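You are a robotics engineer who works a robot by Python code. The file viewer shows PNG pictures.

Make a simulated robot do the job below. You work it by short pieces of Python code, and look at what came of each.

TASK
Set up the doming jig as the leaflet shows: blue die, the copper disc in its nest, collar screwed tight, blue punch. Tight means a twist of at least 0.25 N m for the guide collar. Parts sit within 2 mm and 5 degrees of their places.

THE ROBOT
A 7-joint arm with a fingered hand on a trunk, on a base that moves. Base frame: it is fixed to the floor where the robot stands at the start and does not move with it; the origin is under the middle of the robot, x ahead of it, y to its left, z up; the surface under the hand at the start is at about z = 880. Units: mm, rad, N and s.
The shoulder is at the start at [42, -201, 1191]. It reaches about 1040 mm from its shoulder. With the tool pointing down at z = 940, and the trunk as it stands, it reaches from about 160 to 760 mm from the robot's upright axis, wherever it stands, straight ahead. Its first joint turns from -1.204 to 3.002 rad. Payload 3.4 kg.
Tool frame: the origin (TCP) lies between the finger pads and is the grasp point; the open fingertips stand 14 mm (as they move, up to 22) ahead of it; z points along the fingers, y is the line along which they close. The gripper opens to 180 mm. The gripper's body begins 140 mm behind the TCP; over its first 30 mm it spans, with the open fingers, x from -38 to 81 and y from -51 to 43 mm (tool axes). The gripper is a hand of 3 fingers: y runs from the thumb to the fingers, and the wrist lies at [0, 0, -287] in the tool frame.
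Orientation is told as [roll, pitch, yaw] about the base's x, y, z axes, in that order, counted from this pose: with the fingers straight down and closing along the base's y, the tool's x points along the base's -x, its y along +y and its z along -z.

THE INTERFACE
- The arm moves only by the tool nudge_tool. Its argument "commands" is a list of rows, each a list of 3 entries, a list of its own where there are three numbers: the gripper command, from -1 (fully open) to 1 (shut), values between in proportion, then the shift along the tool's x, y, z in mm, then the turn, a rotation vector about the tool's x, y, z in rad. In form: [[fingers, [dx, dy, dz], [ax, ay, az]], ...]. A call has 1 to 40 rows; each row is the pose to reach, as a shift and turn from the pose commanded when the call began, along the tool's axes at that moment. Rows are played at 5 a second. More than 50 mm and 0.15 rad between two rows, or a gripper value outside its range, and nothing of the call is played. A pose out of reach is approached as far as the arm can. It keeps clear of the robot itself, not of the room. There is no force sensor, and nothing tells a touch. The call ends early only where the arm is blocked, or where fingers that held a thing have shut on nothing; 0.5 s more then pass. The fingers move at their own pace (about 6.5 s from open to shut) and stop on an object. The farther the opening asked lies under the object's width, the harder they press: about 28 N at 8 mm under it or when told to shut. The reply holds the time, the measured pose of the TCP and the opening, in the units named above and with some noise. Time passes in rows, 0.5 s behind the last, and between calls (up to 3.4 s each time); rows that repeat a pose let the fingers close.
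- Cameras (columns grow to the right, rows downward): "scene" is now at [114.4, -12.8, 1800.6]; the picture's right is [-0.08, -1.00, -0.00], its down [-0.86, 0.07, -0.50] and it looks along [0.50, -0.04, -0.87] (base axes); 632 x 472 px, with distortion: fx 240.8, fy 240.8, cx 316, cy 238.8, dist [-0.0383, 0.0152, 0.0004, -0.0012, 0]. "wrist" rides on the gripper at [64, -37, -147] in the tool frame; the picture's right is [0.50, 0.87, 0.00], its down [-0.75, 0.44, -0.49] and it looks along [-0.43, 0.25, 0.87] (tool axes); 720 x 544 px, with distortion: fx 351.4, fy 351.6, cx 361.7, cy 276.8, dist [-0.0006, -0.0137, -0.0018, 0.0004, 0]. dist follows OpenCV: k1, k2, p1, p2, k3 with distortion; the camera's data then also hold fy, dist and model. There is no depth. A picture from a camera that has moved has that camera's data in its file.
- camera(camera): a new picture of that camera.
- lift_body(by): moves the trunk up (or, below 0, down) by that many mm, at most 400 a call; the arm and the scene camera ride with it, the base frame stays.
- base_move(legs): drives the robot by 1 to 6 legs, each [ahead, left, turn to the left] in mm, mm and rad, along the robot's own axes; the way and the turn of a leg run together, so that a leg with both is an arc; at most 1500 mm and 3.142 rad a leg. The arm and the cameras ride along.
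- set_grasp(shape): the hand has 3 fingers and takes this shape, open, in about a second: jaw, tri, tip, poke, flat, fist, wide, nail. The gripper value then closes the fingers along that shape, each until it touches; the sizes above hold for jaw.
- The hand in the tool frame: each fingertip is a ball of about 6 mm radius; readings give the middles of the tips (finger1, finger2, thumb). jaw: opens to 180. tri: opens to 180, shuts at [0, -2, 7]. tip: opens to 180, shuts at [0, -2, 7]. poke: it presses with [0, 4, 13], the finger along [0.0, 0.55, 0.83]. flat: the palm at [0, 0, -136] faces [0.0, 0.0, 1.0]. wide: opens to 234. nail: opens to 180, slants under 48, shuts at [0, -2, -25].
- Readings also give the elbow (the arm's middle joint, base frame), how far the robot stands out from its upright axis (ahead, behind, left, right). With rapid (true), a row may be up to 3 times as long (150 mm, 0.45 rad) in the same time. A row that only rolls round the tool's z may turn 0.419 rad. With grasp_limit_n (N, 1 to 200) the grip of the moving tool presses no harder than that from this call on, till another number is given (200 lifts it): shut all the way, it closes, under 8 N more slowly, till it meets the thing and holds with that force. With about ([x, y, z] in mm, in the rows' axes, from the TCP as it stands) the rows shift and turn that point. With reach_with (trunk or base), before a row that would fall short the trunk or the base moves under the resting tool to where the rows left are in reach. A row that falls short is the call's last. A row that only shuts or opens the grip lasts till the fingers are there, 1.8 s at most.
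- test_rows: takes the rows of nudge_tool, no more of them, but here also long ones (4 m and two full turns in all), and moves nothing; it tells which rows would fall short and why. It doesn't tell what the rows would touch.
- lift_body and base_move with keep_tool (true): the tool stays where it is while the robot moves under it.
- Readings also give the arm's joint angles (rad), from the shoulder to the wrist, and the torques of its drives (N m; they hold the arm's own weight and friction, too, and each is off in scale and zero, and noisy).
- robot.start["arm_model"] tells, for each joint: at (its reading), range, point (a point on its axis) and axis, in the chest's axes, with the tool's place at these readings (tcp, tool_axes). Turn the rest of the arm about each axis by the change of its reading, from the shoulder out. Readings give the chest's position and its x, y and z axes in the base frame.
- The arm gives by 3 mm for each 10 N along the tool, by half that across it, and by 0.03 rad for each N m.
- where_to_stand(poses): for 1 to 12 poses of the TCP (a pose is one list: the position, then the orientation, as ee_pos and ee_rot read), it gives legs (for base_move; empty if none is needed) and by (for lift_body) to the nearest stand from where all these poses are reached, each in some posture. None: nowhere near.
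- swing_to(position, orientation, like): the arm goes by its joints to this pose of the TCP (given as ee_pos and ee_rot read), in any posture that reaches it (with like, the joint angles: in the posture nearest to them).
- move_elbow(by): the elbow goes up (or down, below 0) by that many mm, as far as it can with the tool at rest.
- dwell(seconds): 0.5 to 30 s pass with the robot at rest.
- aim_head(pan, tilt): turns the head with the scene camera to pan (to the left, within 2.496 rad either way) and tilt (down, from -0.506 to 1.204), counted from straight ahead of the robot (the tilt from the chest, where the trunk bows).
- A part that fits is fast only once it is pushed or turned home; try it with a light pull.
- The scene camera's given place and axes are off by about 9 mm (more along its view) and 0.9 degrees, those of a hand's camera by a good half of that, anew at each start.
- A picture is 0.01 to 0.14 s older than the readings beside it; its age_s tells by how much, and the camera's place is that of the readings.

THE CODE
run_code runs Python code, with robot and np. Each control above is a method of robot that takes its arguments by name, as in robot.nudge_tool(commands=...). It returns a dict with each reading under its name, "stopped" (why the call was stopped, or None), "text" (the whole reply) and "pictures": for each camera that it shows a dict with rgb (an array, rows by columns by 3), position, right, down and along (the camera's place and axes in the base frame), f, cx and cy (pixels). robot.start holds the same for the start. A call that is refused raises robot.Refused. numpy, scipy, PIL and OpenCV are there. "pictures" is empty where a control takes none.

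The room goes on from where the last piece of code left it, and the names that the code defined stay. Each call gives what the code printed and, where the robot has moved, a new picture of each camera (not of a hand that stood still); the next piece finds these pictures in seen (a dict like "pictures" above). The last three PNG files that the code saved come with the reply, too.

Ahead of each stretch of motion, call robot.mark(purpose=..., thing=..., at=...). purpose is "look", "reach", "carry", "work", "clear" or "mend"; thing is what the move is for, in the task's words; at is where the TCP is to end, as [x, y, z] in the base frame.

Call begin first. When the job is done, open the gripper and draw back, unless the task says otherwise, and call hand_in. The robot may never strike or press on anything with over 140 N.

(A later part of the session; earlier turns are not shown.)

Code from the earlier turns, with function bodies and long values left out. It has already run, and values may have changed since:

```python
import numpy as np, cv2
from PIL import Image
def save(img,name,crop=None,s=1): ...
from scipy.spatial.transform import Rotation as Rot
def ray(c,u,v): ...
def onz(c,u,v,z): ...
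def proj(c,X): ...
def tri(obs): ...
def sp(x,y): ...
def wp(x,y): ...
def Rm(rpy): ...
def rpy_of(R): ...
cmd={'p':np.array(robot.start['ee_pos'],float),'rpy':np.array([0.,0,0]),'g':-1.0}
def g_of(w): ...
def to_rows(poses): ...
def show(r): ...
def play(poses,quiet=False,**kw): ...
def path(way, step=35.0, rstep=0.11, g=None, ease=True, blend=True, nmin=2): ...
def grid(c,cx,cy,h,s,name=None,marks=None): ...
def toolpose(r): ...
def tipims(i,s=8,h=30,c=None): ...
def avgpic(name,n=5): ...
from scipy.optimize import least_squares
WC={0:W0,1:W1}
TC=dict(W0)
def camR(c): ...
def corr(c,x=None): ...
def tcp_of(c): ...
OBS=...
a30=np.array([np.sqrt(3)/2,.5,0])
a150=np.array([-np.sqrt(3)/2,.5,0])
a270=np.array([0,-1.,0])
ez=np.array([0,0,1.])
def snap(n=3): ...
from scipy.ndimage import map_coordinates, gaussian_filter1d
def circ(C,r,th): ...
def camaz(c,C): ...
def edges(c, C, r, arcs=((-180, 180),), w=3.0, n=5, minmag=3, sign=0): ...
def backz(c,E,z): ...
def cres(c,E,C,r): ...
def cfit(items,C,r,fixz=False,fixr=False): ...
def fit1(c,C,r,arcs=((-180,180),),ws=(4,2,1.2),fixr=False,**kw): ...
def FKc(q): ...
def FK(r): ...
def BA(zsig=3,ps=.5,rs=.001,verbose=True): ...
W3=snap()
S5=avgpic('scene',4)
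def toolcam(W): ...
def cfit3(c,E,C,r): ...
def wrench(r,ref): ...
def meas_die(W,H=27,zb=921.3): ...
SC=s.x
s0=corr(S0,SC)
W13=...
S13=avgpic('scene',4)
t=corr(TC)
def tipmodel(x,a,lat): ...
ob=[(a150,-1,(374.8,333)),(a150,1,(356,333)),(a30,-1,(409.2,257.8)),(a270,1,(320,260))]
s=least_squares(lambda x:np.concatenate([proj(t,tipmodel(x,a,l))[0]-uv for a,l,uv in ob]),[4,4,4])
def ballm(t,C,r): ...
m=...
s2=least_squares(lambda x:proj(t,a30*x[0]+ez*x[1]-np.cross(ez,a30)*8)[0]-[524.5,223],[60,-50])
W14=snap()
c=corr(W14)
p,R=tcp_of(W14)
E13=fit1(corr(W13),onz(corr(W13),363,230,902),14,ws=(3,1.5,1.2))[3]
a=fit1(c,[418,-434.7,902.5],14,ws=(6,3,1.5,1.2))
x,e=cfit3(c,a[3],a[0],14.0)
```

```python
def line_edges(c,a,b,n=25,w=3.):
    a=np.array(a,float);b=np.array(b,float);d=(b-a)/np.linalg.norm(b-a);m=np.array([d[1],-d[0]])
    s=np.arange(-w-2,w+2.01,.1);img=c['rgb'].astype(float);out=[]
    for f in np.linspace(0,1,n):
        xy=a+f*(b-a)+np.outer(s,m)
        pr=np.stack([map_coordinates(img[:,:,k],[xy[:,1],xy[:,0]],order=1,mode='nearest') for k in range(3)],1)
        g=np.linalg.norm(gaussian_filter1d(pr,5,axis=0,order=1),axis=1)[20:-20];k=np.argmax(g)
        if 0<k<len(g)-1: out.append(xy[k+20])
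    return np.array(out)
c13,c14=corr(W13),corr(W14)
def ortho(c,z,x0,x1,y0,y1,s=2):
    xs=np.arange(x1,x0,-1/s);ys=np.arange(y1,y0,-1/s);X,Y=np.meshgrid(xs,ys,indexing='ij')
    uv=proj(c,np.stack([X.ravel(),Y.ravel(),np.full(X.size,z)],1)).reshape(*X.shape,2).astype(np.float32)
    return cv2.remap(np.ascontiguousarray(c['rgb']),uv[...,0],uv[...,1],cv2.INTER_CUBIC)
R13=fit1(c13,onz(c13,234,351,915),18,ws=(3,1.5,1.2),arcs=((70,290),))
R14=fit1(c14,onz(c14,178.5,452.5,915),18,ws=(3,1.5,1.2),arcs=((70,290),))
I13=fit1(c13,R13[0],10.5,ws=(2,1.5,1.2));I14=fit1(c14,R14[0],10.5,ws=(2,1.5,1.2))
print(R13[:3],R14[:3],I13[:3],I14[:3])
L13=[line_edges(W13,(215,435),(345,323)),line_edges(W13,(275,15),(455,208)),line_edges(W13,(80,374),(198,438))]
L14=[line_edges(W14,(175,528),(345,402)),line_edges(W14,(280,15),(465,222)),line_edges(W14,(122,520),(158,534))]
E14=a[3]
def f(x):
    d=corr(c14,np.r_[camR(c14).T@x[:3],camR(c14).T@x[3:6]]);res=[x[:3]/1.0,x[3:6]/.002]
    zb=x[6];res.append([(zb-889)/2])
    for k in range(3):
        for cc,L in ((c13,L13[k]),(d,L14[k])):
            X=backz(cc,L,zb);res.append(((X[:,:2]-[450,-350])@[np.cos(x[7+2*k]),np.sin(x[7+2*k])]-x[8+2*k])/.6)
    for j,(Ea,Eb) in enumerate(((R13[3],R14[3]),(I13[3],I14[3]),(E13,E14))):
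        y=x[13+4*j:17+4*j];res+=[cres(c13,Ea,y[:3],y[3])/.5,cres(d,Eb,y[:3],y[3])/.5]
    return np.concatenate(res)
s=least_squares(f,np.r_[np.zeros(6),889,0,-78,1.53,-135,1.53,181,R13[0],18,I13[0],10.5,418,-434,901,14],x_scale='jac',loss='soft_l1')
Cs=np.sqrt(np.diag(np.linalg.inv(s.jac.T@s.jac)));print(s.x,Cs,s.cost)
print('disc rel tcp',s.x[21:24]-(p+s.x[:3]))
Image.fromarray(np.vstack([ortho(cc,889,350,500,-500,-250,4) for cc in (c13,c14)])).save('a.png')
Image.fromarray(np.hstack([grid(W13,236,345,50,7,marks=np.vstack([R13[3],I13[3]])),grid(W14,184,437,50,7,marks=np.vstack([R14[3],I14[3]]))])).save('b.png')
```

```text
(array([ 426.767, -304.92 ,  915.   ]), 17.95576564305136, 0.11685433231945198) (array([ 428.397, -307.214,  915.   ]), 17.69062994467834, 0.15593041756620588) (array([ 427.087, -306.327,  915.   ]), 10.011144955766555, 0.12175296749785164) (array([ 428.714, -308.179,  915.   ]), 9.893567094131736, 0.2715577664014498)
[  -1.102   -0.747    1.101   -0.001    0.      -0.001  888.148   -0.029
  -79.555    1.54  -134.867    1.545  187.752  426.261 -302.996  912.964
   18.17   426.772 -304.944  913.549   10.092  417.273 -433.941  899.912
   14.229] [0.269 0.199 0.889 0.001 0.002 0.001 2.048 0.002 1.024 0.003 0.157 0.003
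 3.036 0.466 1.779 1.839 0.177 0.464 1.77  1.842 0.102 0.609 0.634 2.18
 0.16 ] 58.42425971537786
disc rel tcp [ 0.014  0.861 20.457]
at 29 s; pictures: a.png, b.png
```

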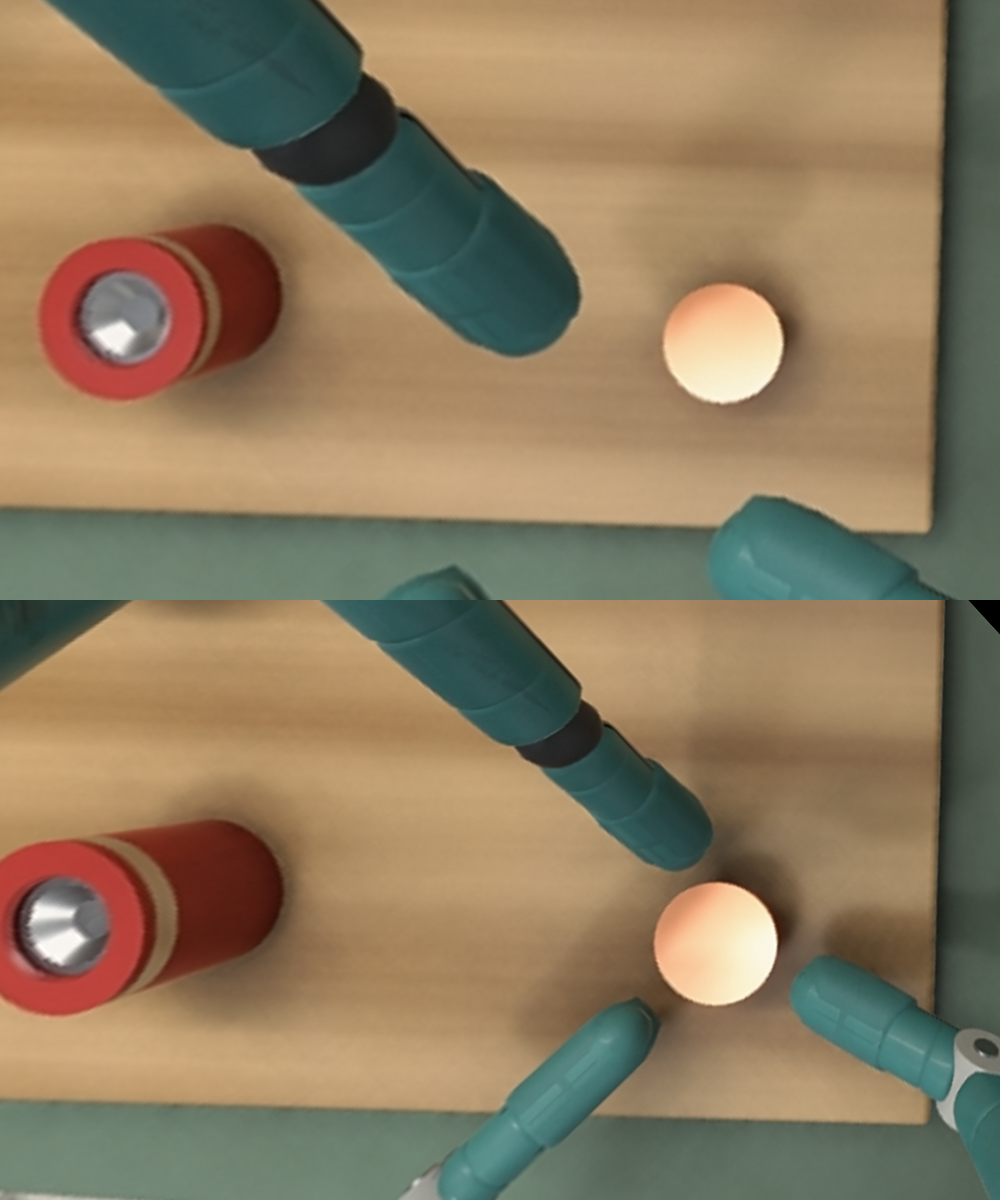

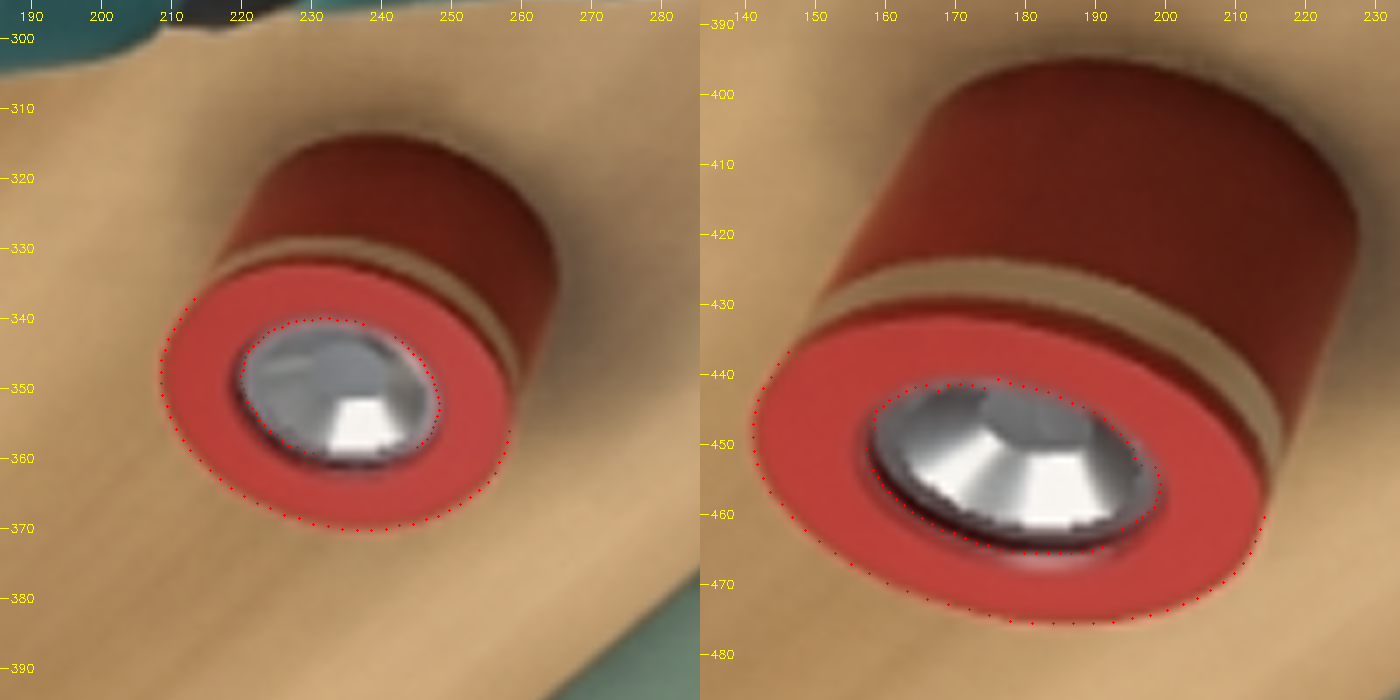

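```python
def meas_disc(W,z=-25,arcs=((-35,35),(90,150),(210,270)),name='a.png'):
    c=corr(W);p,R=tcp_of(W)
    a=fit1(c,p+R@[0,0,z],14,ws=(5,3,1.5,1.2),arcs=arcs)
    x,e=cfit3(c,a[3],a[0],14.03);print('disc',x,round(e,3),'in tool',R.T@(x[:3]-p),len(a[3]))
    if name: grid(W,364,285,70,9,name,marks=a[3])
    return x,a[3]
q=cmd['p']+[0.6,0.15,-3.2]
r=play([(q,cmd['rpy'],g_of(34)),(q,cmd['rpy'],g_of(34))],grasp_limit_n=5)
W15=snap();x,_=meas_disc(W15,arcs=((-180,180),),name='b.png')
p,R=tcp_of(W15);d=R.T@(x[:3]-p)
if -26.8<d[2]<-24.4 and np.hypot(d[0],d[1])<1.5:
    r=play([(q,cmd['rpy'],1.0)],grasp_limit_n=5)
    W16=snap();meas_disc(W16)
```

```text
LOG 15 cmd [ 419.4  -437.05  874.8 ] [0.  0.  1.8] 0.622 pics []
  stopped None
  time 29.3
  ee_pos [418.2, -434.1, 876.6]
  ee_rot [0.0, -0.001, 1.798]
  width 33.3
  fingertips [[17.8, 10.0, -26.1], [-17.8, 10.2, -26.3], [-0.1, -22.1, -26.6]]
  joint angles [1.552, 1.517, -1.536, 1.871, -1.597, 1.518, 0.129]
  joint torques [10.17, 0.2, 9.0, 0.61, 0.86, -0.29, -0.04]
  elbow [94.9, -583.5, 1184.4]
  robot x, y, heading [-4.4, -0.6, -0.002]
  chest position [26.1, -7.4, 1192.3]
view 15 tcp from cam [ 419.033 -434.712  876.746] [ 0.001 -0.002  1.797] minus cmd [-0.367  2.338  1.946] [ 0.002  0.001 -0.003]
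disc [ 419.619 -434.531  901.412   -0.      -0.005] 0.045 in tool [ -0.088  -0.59  -24.667] 72
LOG 16 cmd [ 419.4  -437.05  874.8 ] [0.  0.  1.8] 1.0 pics []
  stopped None
  time 30.6
  ee_pos [418.1, -433.4, 877.5]
  ee_rot [-0.002, -0.001, 1.798]
  width 24.4
  fingertips [[14.0, 9.2, -26.8], [-13.8, 7.4, -27.5], [0.0, -17.5, -26.1]]
  joint angles [1.553, 1.517, -1.534, 1.871, -1.597, 1.52, 0.127]
  joint torques [8.64, -0.35, 7.18, -0.16, 0.68, -0.06, -0.08]
  elbow [93.9, -583.9, 1189.2]
  robot x, y, heading [-4.4, -0.6, -0.002]
  chest position [25.6, -6.9, 1192.4]
view 16 tcp from cam [ 417.872 -434.477  877.679] [-0.002 -0.002  1.798] minus cmd [-1.528  2.573  2.879] [ 0.003 -0.001 -0.002]
disc [ 417.633 -433.479  900.827    0.001   -0.003] 0.024 in tool [ -1.077  -0.03  -23.145] 36
at 31 s; pictures: scene, wrist, b.png, a.png
```

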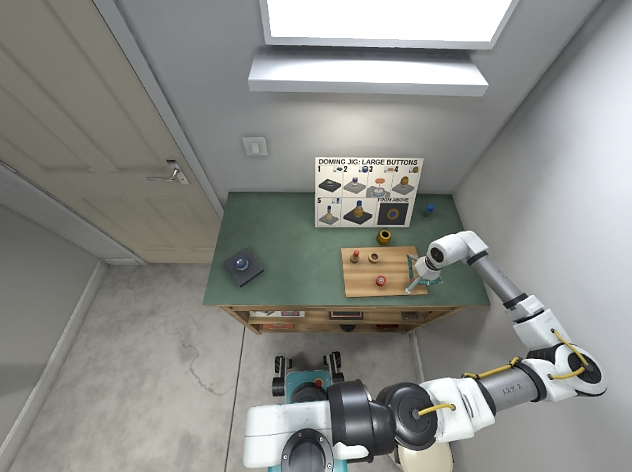

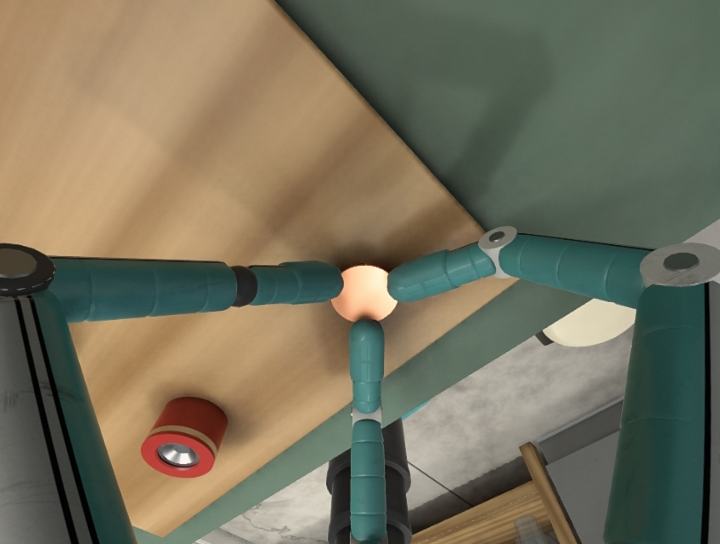

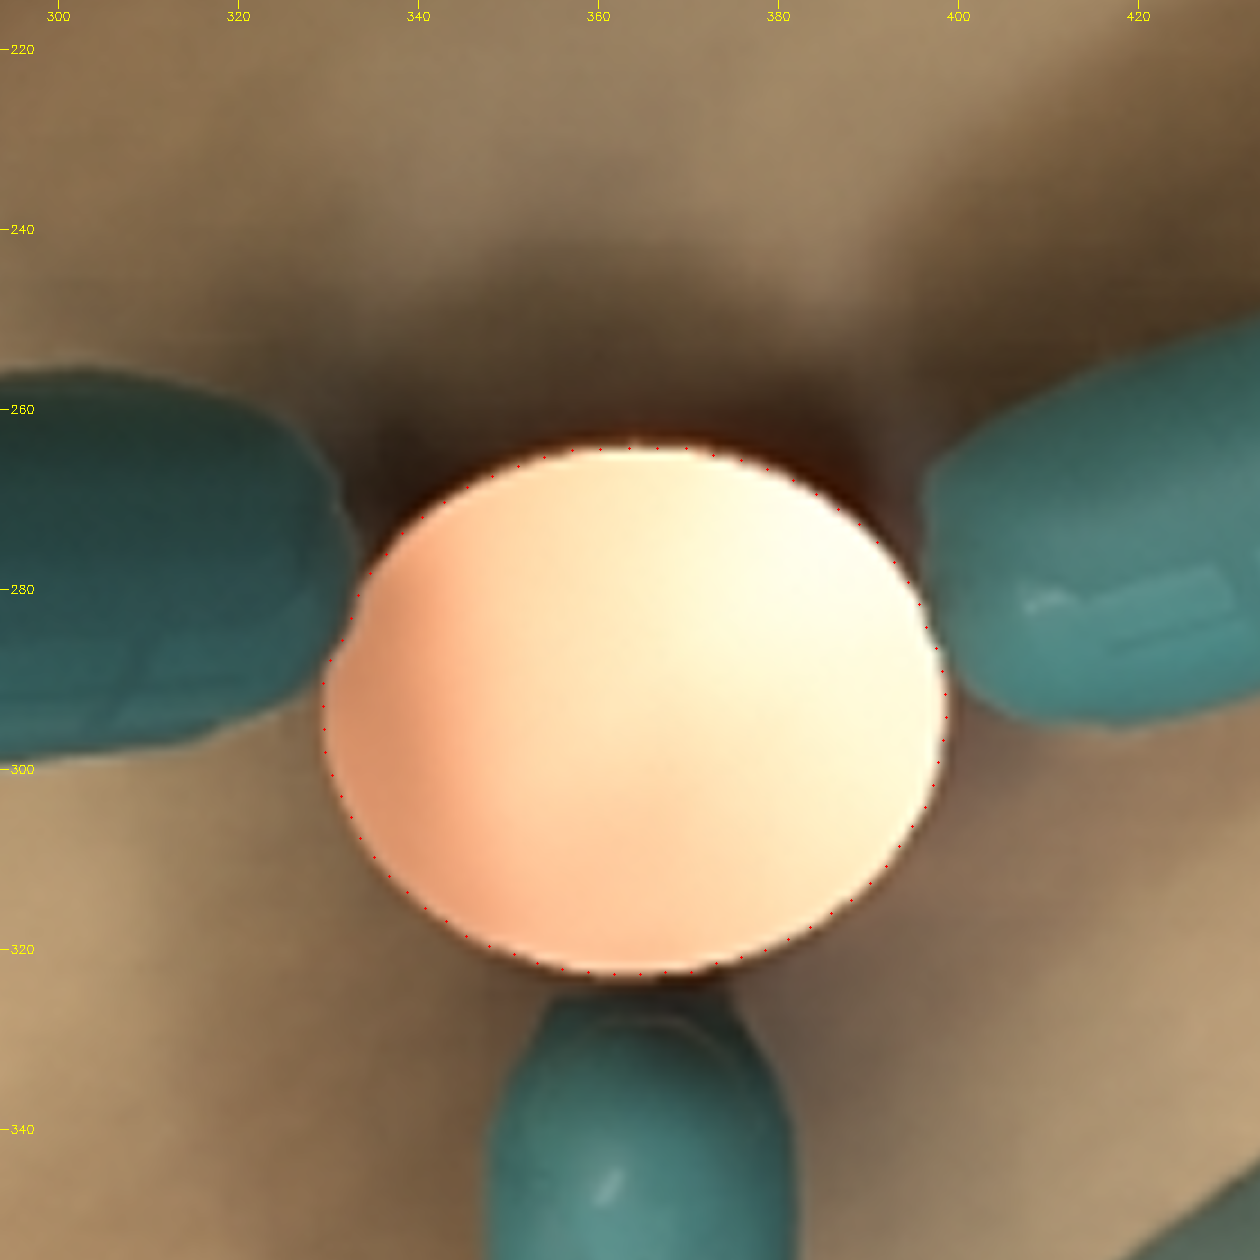

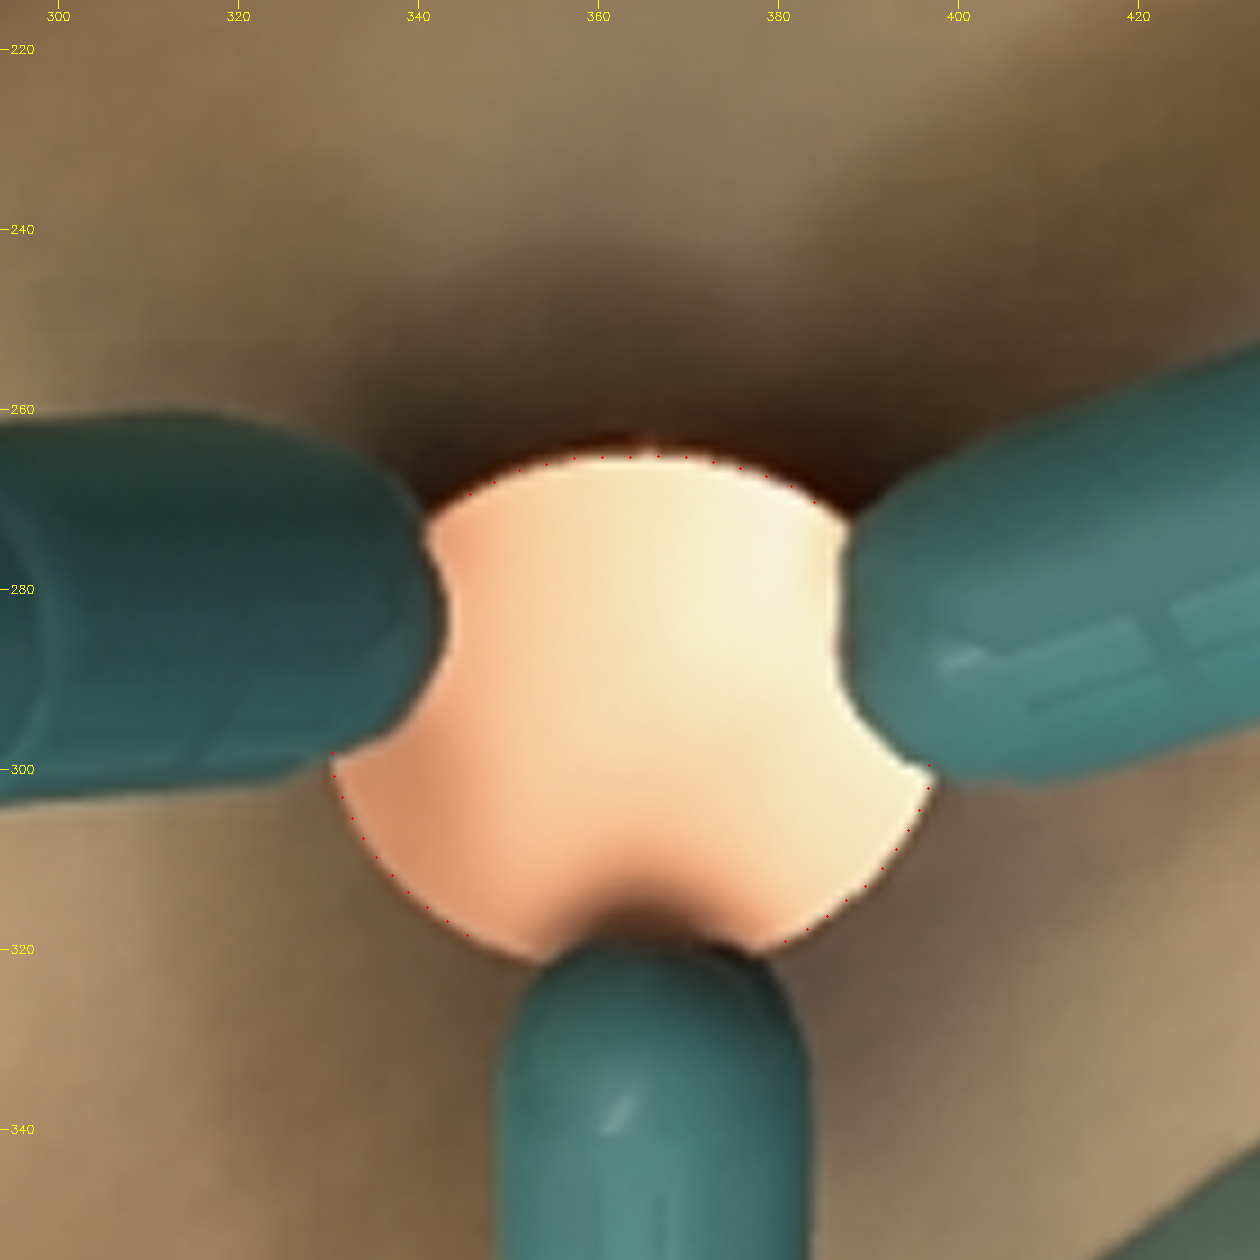

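```python
robot.mark(purpose='mend',thing='copper disc',at=[418,-434,874])
q0=cmd['p'].copy();q=q0+[0.2,0,-3.0]
r=play([(q0,cmd['rpy'],g_of(35)),(q,cmd['rpy'],g_of(35))])
W17=snap();x,_=meas_disc(W17,z=-27,name='b.png')
p,R=tcp_of(W17);d=R.T@(x[:3]-p)
if -28.5<d[2]<-26.7 and np.hypot(d[0],d[1])<1.5:
    r=play([(q,cmd['rpy'],1.0)],grasp_limit_n=5)
    W18=snap();meas_disc(W18,z=-27)
```

```text
LOG 17 cmd [ 419.6  -437.05  871.8 ] [0.  0.  1.8] 0.611 pics []
  stopped None
  time 32.2
  ee_pos [418.7, -434.4, 873.4]
  ee_rot [0.0, -0.001, 1.798]
  width 34.8
  fingertips [[19.4, 11.5, -25.2], [-20.6, 12.1, -24.8], [0.1, -23.9, -24.5]]
  joint angles [1.546, 1.515, -1.538, 1.869, -1.6, 1.511, 0.127]
  joint torques [9.29, 0.34, 8.55, 0.79, 0.82, -0.28, -0.09]
  elbow [94.6, -583.9, 1189.1]
  robot x, y, heading [-4.4, -0.6, -0.002]
  chest position [26.1, -7.3, 1192.3]
view 17 tcp from cam [ 418.057 -434.856  872.827] [-0.    -0.002  1.796] minus cmd [-1.543  2.194  1.027] [ 0.002  0.    -0.004]
disc [ 417.564 -433.538  900.606   -0.001   -0.007] 0.021 in tool [ -1.451   0.183 -27.777] 38
LOG 18 cmd [ 419.6  -437.05  871.8 ] [0.  0.  1.8] 1.0 pics []
  stopped None
  time 34.1
  ee_pos [418.9, -434.5, 873.1]
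  ee_rot [0.0, -0.001, 1.798]
  width 15.4
  fingertips [[11.1, 7.1, -26.4], [-10.2, 6.0, -26.2], [0.0, -14.2, -25.5]]
  joint angles [1.546, 1.515, -1.538, 1.868, -1.6, 1.51, 0.127]
  joint torques [9.86, -0.13, 8.88, 1.51, 0.95, -0.02, 0.01]
  elbow [94.6, -583.9, 1189.1]
  robot x, y, heading [-4.4, -0.6, -0.002]
  chest position [26.2, -7.4, 1192.2]
view 18 tcp from cam [ 418.282 -434.916  872.567] [ 0.    -0.002  1.796] minus cmd [-1.318  2.134  0.767] [ 0.002  0.001 -0.004]
disc [ 420.226 -433.897  901.594    0.005    0.041] 0.124 in tool [ -0.63   -2.113 -29.026] 17
at 34 s; pictures: scene, wrist, b.png, a.png
```

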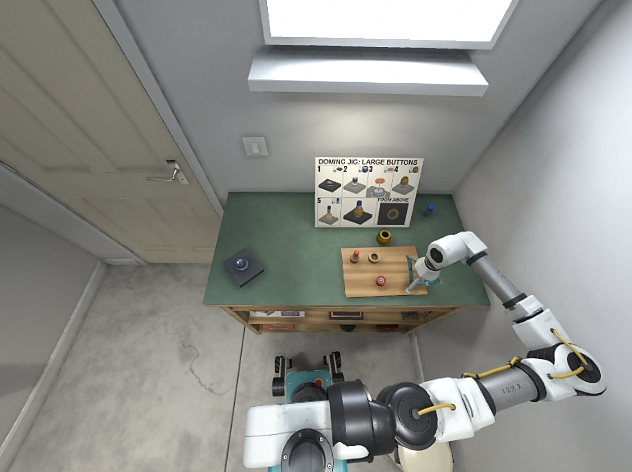

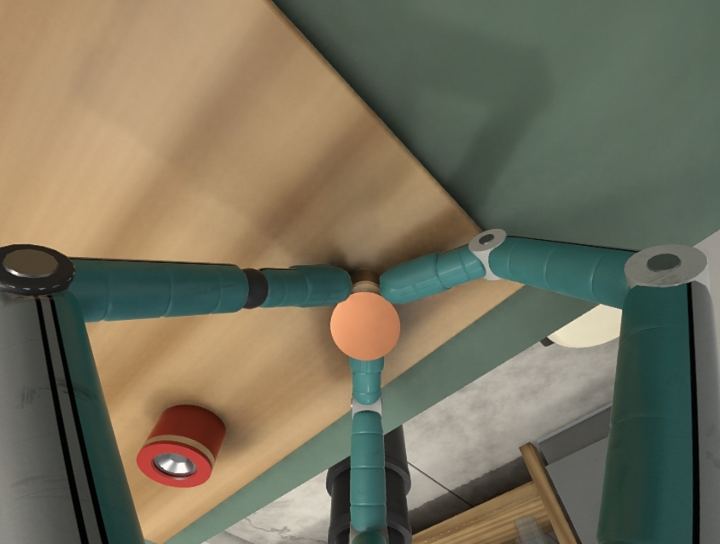

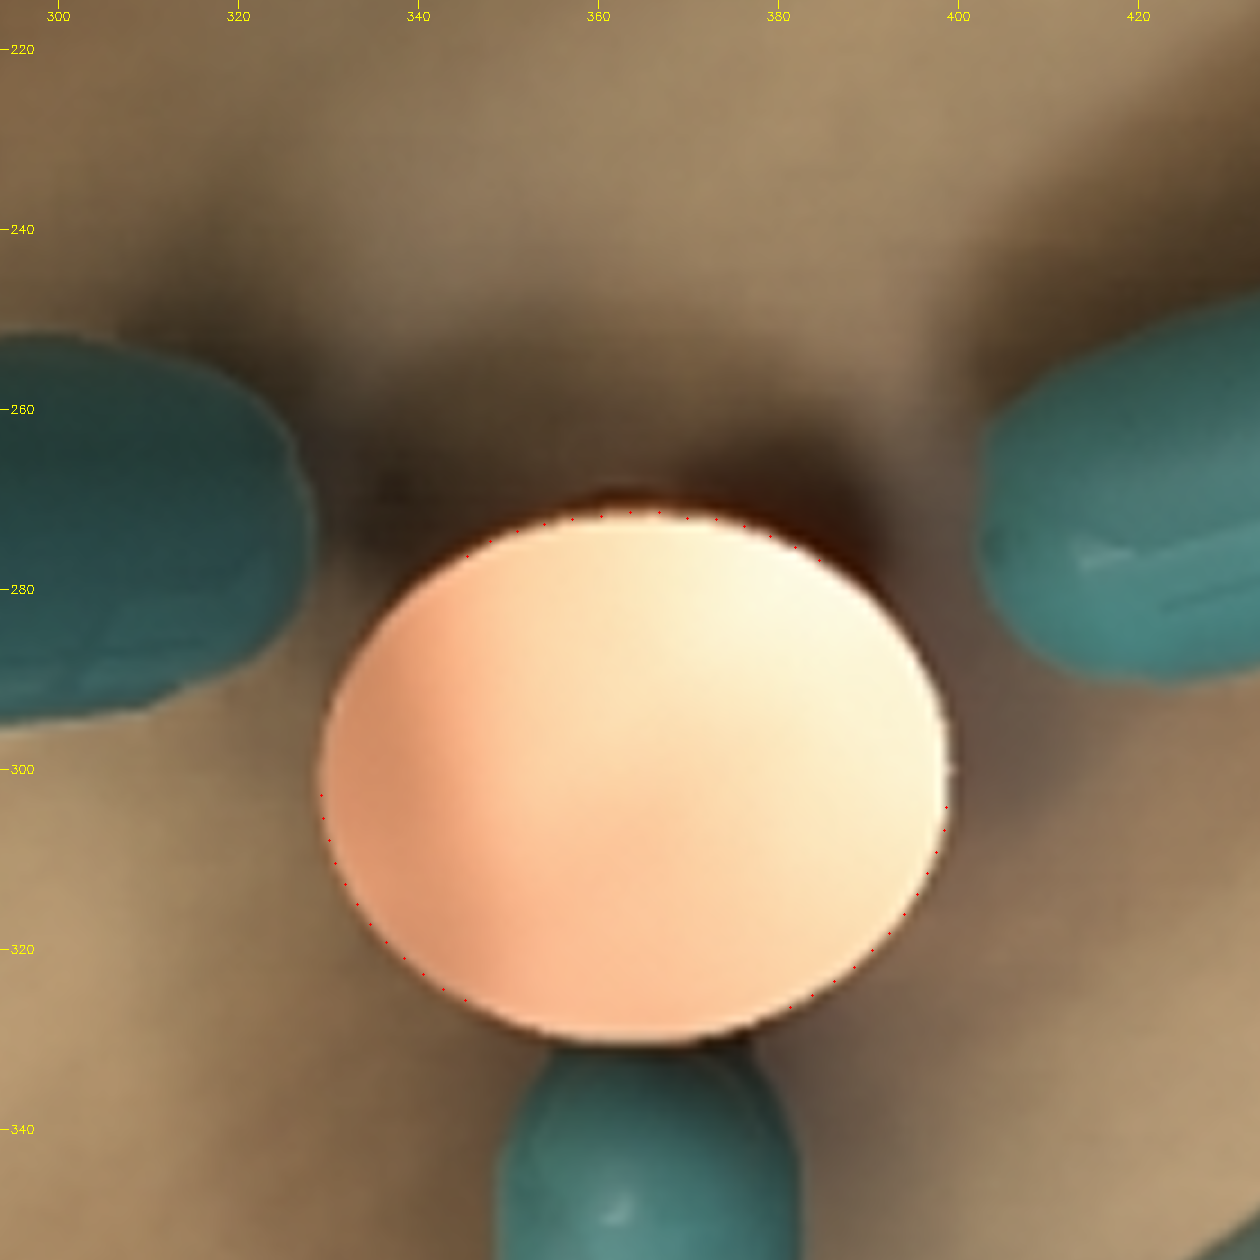

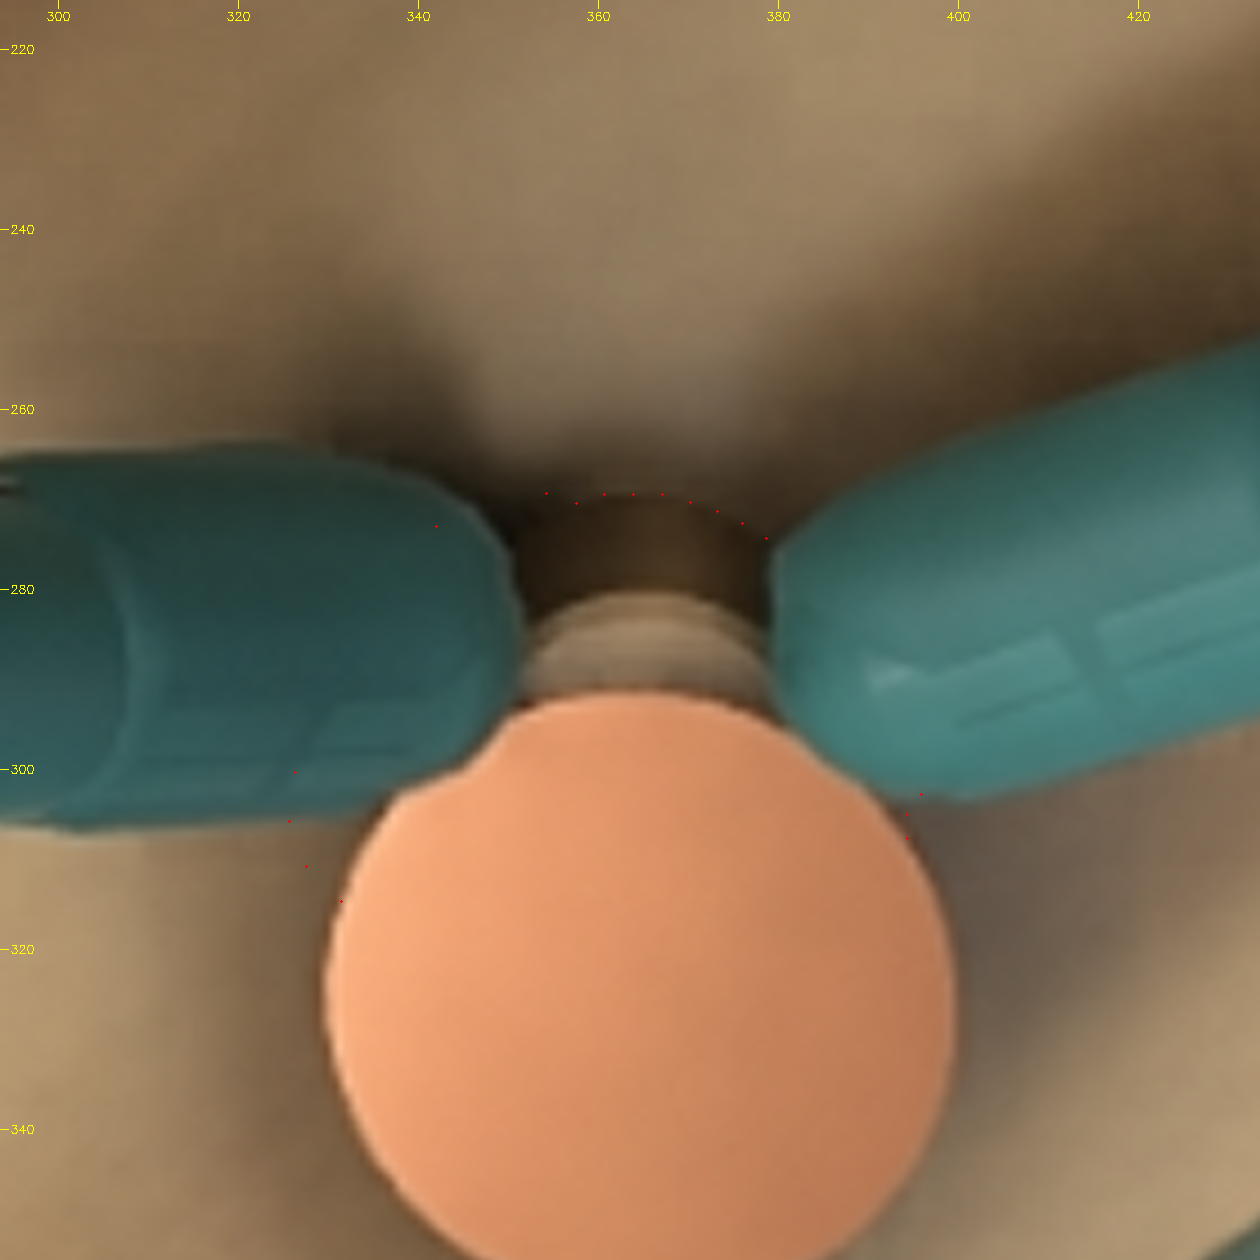

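```python
c=corr(W18);p,R=tcp_of(W18)
def ell_edges(W,u,v,a,b,arcs,w=3):
    out=[];img=W['rgb'].astype(float);s=np.arange(-w-2,w+2.01,.1)
    for th in np.concatenate([np.radians(np.arange(i,j,5)) for i,j in arcs]):
        m=np.array([np.sin(th),-np.cos(th)]);xy=np.array([u,v])+m*[a,b]+np.outer(s,m)
        pr=np.stack([map_coordinates(img[:,:,k],[xy[:,1],xy[:,0]],order=1) for k in range(3)],1)
        g=np.linalg.norm(gaussian_filter1d(pr,5,axis=0,order=1),axis=1)[20:-20];k=np.argmax(g)
        if 0<k<len(g)-1: out.append(xy[k+20])
    return np.array(out)
E=ell_edges(W18,364.6,325.5,35,34.2,((-15,20),(55,300)))
f2=R@a150
for tl in (0.3,0.9):
    x,e=cfit3(c,E,p+R@(a150*10-29*ez),14.03) if tl==0.3 else (x,e)
print(x,e);d=R.T@(x[:3]-p);print('in tool',d,'along f2',d@a150,'lateral',d@np.cross(ez,a150),'tilt deg',np.degrees(np.arctan(np.hypot(*x[3:]))))
a=fit1(c,[p[0],p[1],899],7,arcs=((-50,50),),ws=(2,1.5,1),sign=-1);print(a[:3],R.T@(a[0]-p))
for v in (269.3,280.3,283.3): print(v,[ (R.T@(onz(c,364.8,v,z)-p))@a150 for z in (888.6,897.6,898.6)])
grid(W18,364,325,70,9,'a.png',marks=np.vstack([E,a[3]]));
```

```text
[ 412.407 -427.809  905.587    0.378   -0.209] 0.031096160308678122
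in tool [ -8.317   4.154 -32.999] along f2 9.280102766646289 lateral 0.56130644915362 tilt deg 23.345134950363242
(array([ 418.09, -434.48,  899.  ]), 7.218545130851869, 0.09131492117126956) [ -0.532   0.098 -26.432]
269.3 [np.float64(-7.412552412038228), np.float64(-12.18293399666258), np.float64(-12.712976394954186)]
280.3 [np.float64(-2.1181445367436997), np.float64(-7.256045593701393), np.float64(-7.826923488918898)]
283.3 [np.float64(-0.6413697601777896), np.float64(-5.881783411446731), np.float64(-6.464051594921084)]
at 34 s; pictures: a.png
```

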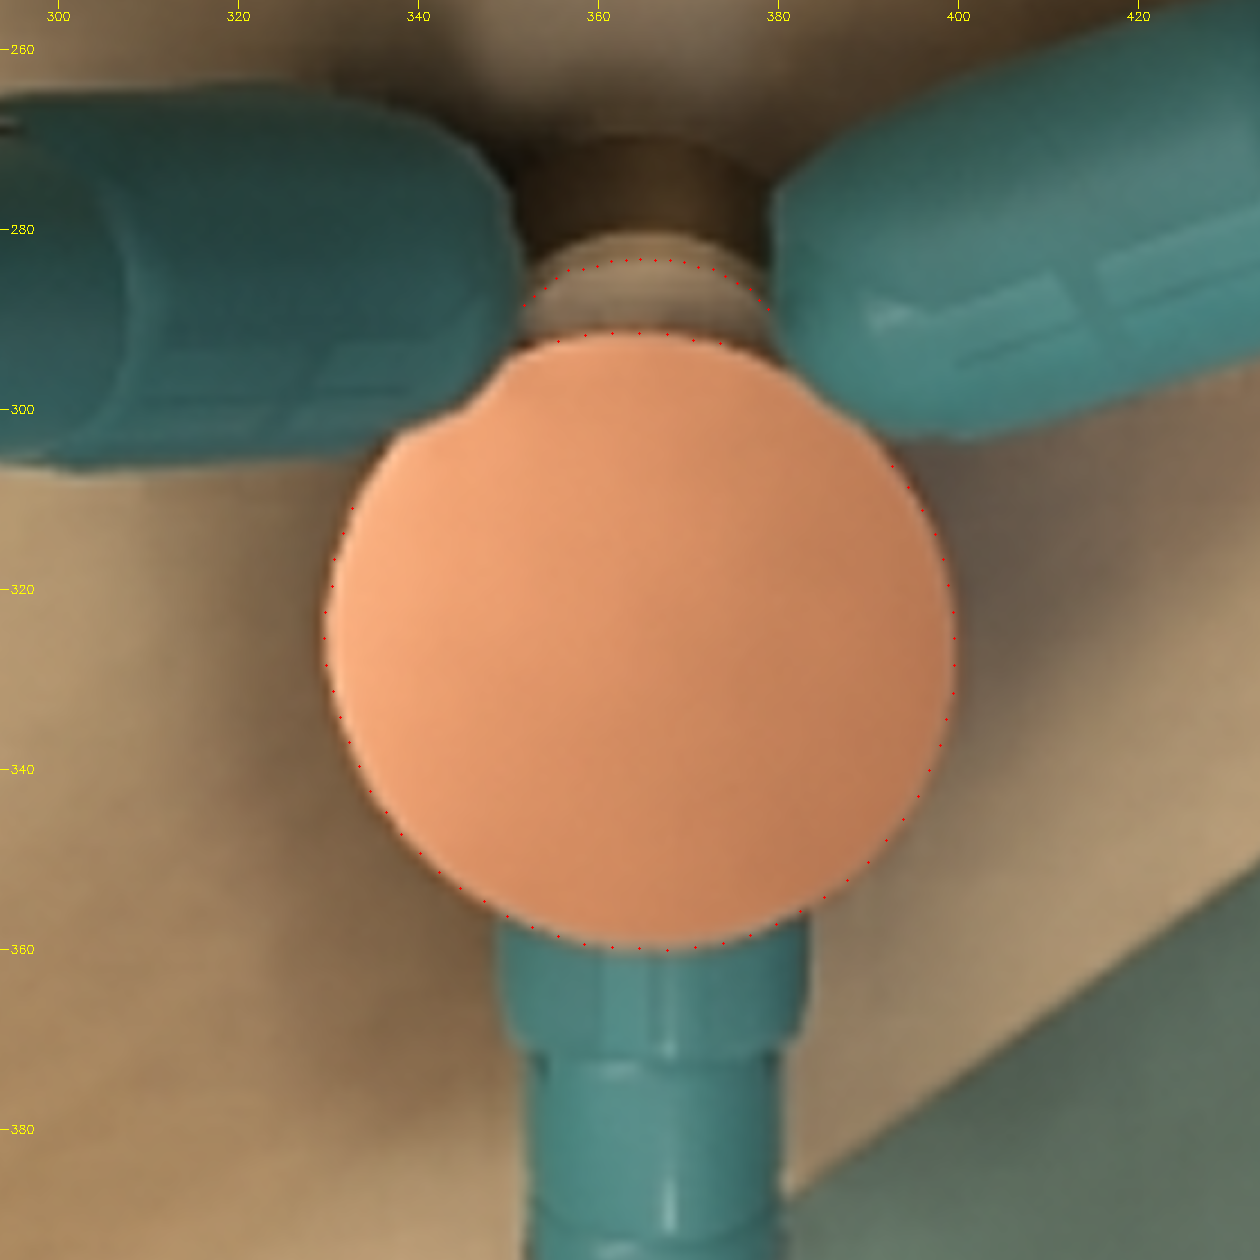

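```python
POST=np.array([418.0,-434.45])
us=(Rm([0,0,1.8])@a150);ul=np.cross([0,0,1],us)
def disc_free(W,name='a.png',cen=(364,310),h=70,s=9,init=None):
    img=W['rgb'].astype(float);c=corr(W);p,R=tcp_of(W)
    m=((img[...,0]-img[...,1]>38)&(img[...,0]>150)&(img[...,1]>90))|((img[...,0]>235)&(img[...,1]>170))
    mask=np.zeros_like(m);mask[cen[1]-h:cen[1]+h,cen[0]-h:cen[0]+h]=1
    m=cv2.morphologyEx((m&mask).astype(np.uint8),cv2.MORPH_OPEN,np.ones((3,3)))
    cs,_=cv2.findContours(m,cv2.RETR_EXTERNAL,cv2.CHAIN_APPROX_NONE);ct=max(cs,key=cv2.contourArea)
    hull=cv2.convexHull(ct);pts=np.array([q[0] for q in ct if abs(cv2.pointPolygonTest(hull,(float(q[0][0]),float(q[0][1])),True))<.8],float)
    ce=np.array(cv2.fitEllipse(pts.astype(np.float32))[0]);E=[];ss=np.arange(-4,4.01,.1)
    for q in pts[::2]:
        n=(q-ce)/np.linalg.norm(q-ce);xy=q+np.outer(ss,n)
        pr=np.stack([map_coordinates(img[:,:,k],[xy[:,1],xy[:,0]],order=1) for k in range(3)],1)
        g=np.linalg.norm(gaussian_filter1d(pr,5,axis=0,order=1),axis=1)[20:-20];k=np.argmax(g)
        if 0<k<len(g)-1: E.append(xy[k+20])
    E=np.array(E);o,d=ray(c,*ce);dist=14*c['f']/np.linalg.norm(E-ce,axis=1).max()
    x,e=cfit3(c,E,o+d*dist,14.03);t=R.T@(x[:3]-p)
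    print('disc',x,round(e,3),'| tool s,l,z',round(t@a150,2),round((x[:3]-p)@np.cross([0,0,1],R@a150),2),round(t[2],2),'| tilt',round(np.degrees(np.arctan(np.hypot(*x[3:]))),1))
    if name: grid(W,*cen,h,s,name,marks=E)
    return x,E
q0=cmd['p'].copy()
r=play([(q0-us*1.5,cmd['rpy'],g_of(21)),(q0-us*3.2,cmd['rpy'],g_of(21))])
W19=snap();x,E=disc_free(W19);print('rel post s,l',(x[:2]-POST)@us[:2],(x[:2]-POST)@ul[:2])
```

```text
LOG 19 cmd [ 421.788 -439.385  871.8  ] [0.  0.  1.8] 0.767 pics []
  stopped None
  time 35.0
  ee_pos [421.2, -436.7, 873.3]
  ee_rot [0.0, -0.001, 1.798]
  width 21.1
  fingertips [[13.0, 7.9, -25.4], [-13.0, 8.0, -26.6], [-0.7, -15.8, -25.9]]
  joint angles [1.546, 1.513, -1.536, 1.857, -1.599, 1.511, 0.119]
  joint torques [10.11, -0.01, 8.95, -0.08, 0.63, -0.3, -0.05]
  elbow [94.3, -582.8, 1188.6]
  robot x, y, heading [-4.4, -0.6, -0.002]
  chest position [26.1, -7.3, 1192.2]
view 19 tcp from cam [ 420.244 -437.246  873.801] [-0.001 -0.002  1.797] minus cmd [-1.543  2.14   2.001] [ 0.003 -0.001 -0.003]
disc [ 412.282 -427.732  906.368    0.349   -0.228] 0.038 | tool s,l,z 12.43 -0.66 -32.55 | tilt 22.6
rel post s,l 8.811925924897677 -0.4200292145761568
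at 35 s; pictures: scene, wrist, a.png
```

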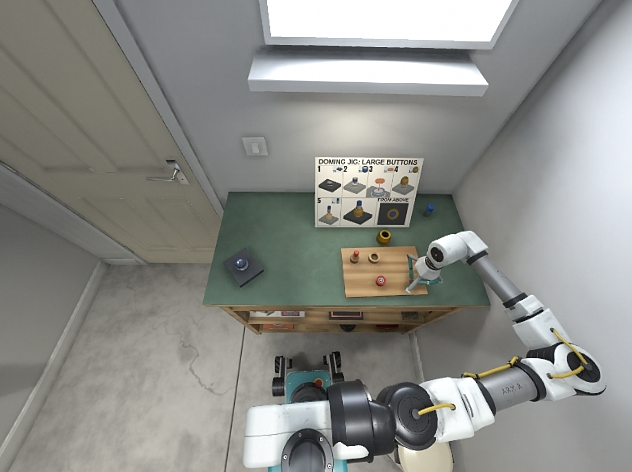

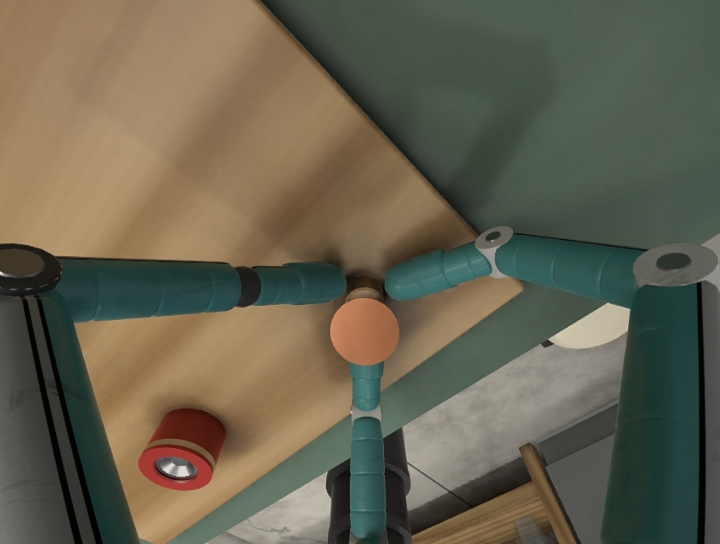

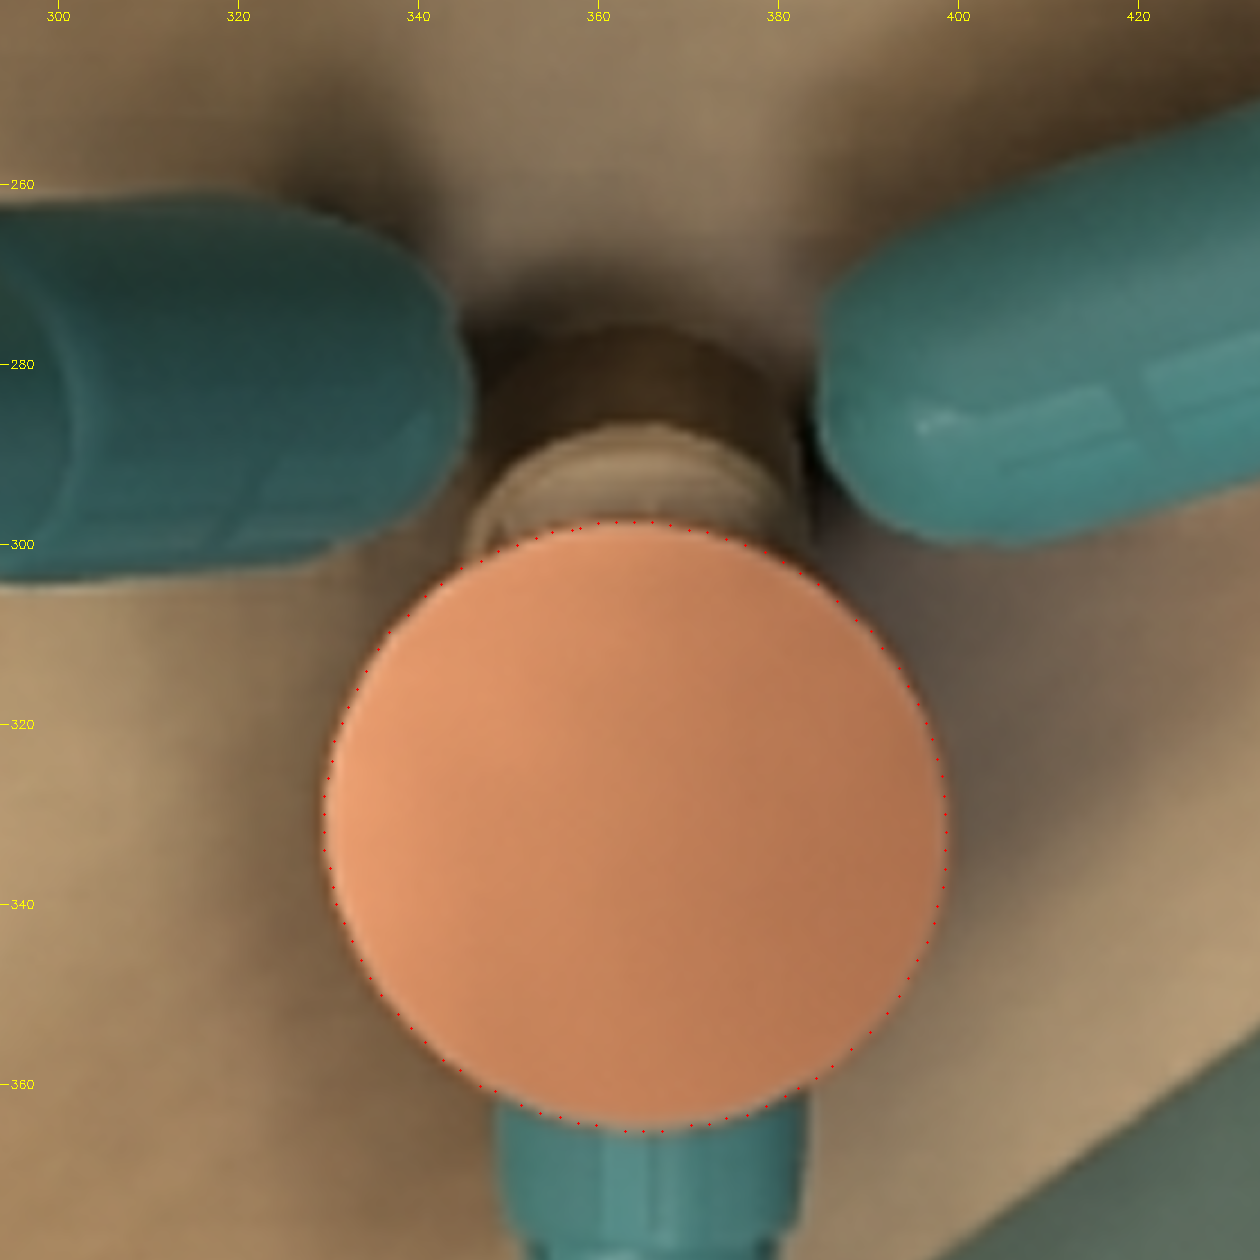

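```python
t=corr(TC)
print(least_squares(lambda x:proj(t,a30*x[0]+ez*x[1]-np.cross(ez,a30)*8)[0]-[493,236],[60,-50]).x)
RB=Rm([0,0,1.8])
def Ral(al): return Rot.from_rotvec(-ul*np.radians(al)).as_matrix()@RB
b2=a150*15.3-26.3*ez
def bpose(B,al,g=None,b=None):
    R=Ral(al);return (np.array(B,float)-R@(b2 if b is None else b),rpy_of(R),cmd['g'] if g is None else g)
B0=cmd['p']+RB@b2;print(B0)
robot.mark(purpose='mend',thing='copper disc',at=[421,-437,885])
r=play([bpose(B0+us*s_+ez*z_,al) for s_,z_,al in ((.4,.7,-1.5),(.8,2,-4),(.8,4.5,-7),(.8,7,-9),(.8,8,-10))])
W20=snap();x,E=disc_free(W20)
```

```text
[ 51.394 -41.625]
[ 411.327 -428.22   898.1  ]
LOG 20 cmd [ 424.204 -441.965  882.856] [-0.088  0.151  1.793] 0.767 pics []
  stopped None
  time 36.6
  ee_pos [423.3, -439.9, 885.4]
  ee_rot [-0.087, 0.149, 1.792]
  width 20.3
  fingertips [[14.0, 8.0, -25.1], [-13.3, 7.7, -24.8], [-0.2, -15.4, -25.4]]
  joint angles [1.562, 1.543, -1.51, 2.005, -1.752, 1.506, 0.243]
  joint torques [10.14, 0.3, 8.71, 0.22, 0.81, -0.05, -0.03]
  elbow [84.4, -584.6, 1189.9]
  robot x, y, heading [-4.4, -0.6, -0.002]
  chest position [26.0, -7.2, 1192.3]
view 20 tcp from cam [ 422.933 -439.445  885.911] [-0.085  0.15   1.792] minus cmd [-1.271  2.52   3.054] [ 0.     0.003 -0.002]
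disc [ 445.976 -471.989 1048.292    1.004    2.694] 0.0 | tool s,l,z -66.77 5.3 -153.19 | tilt 70.8
at 37 s; pictures: scene, wrist, a.png
```

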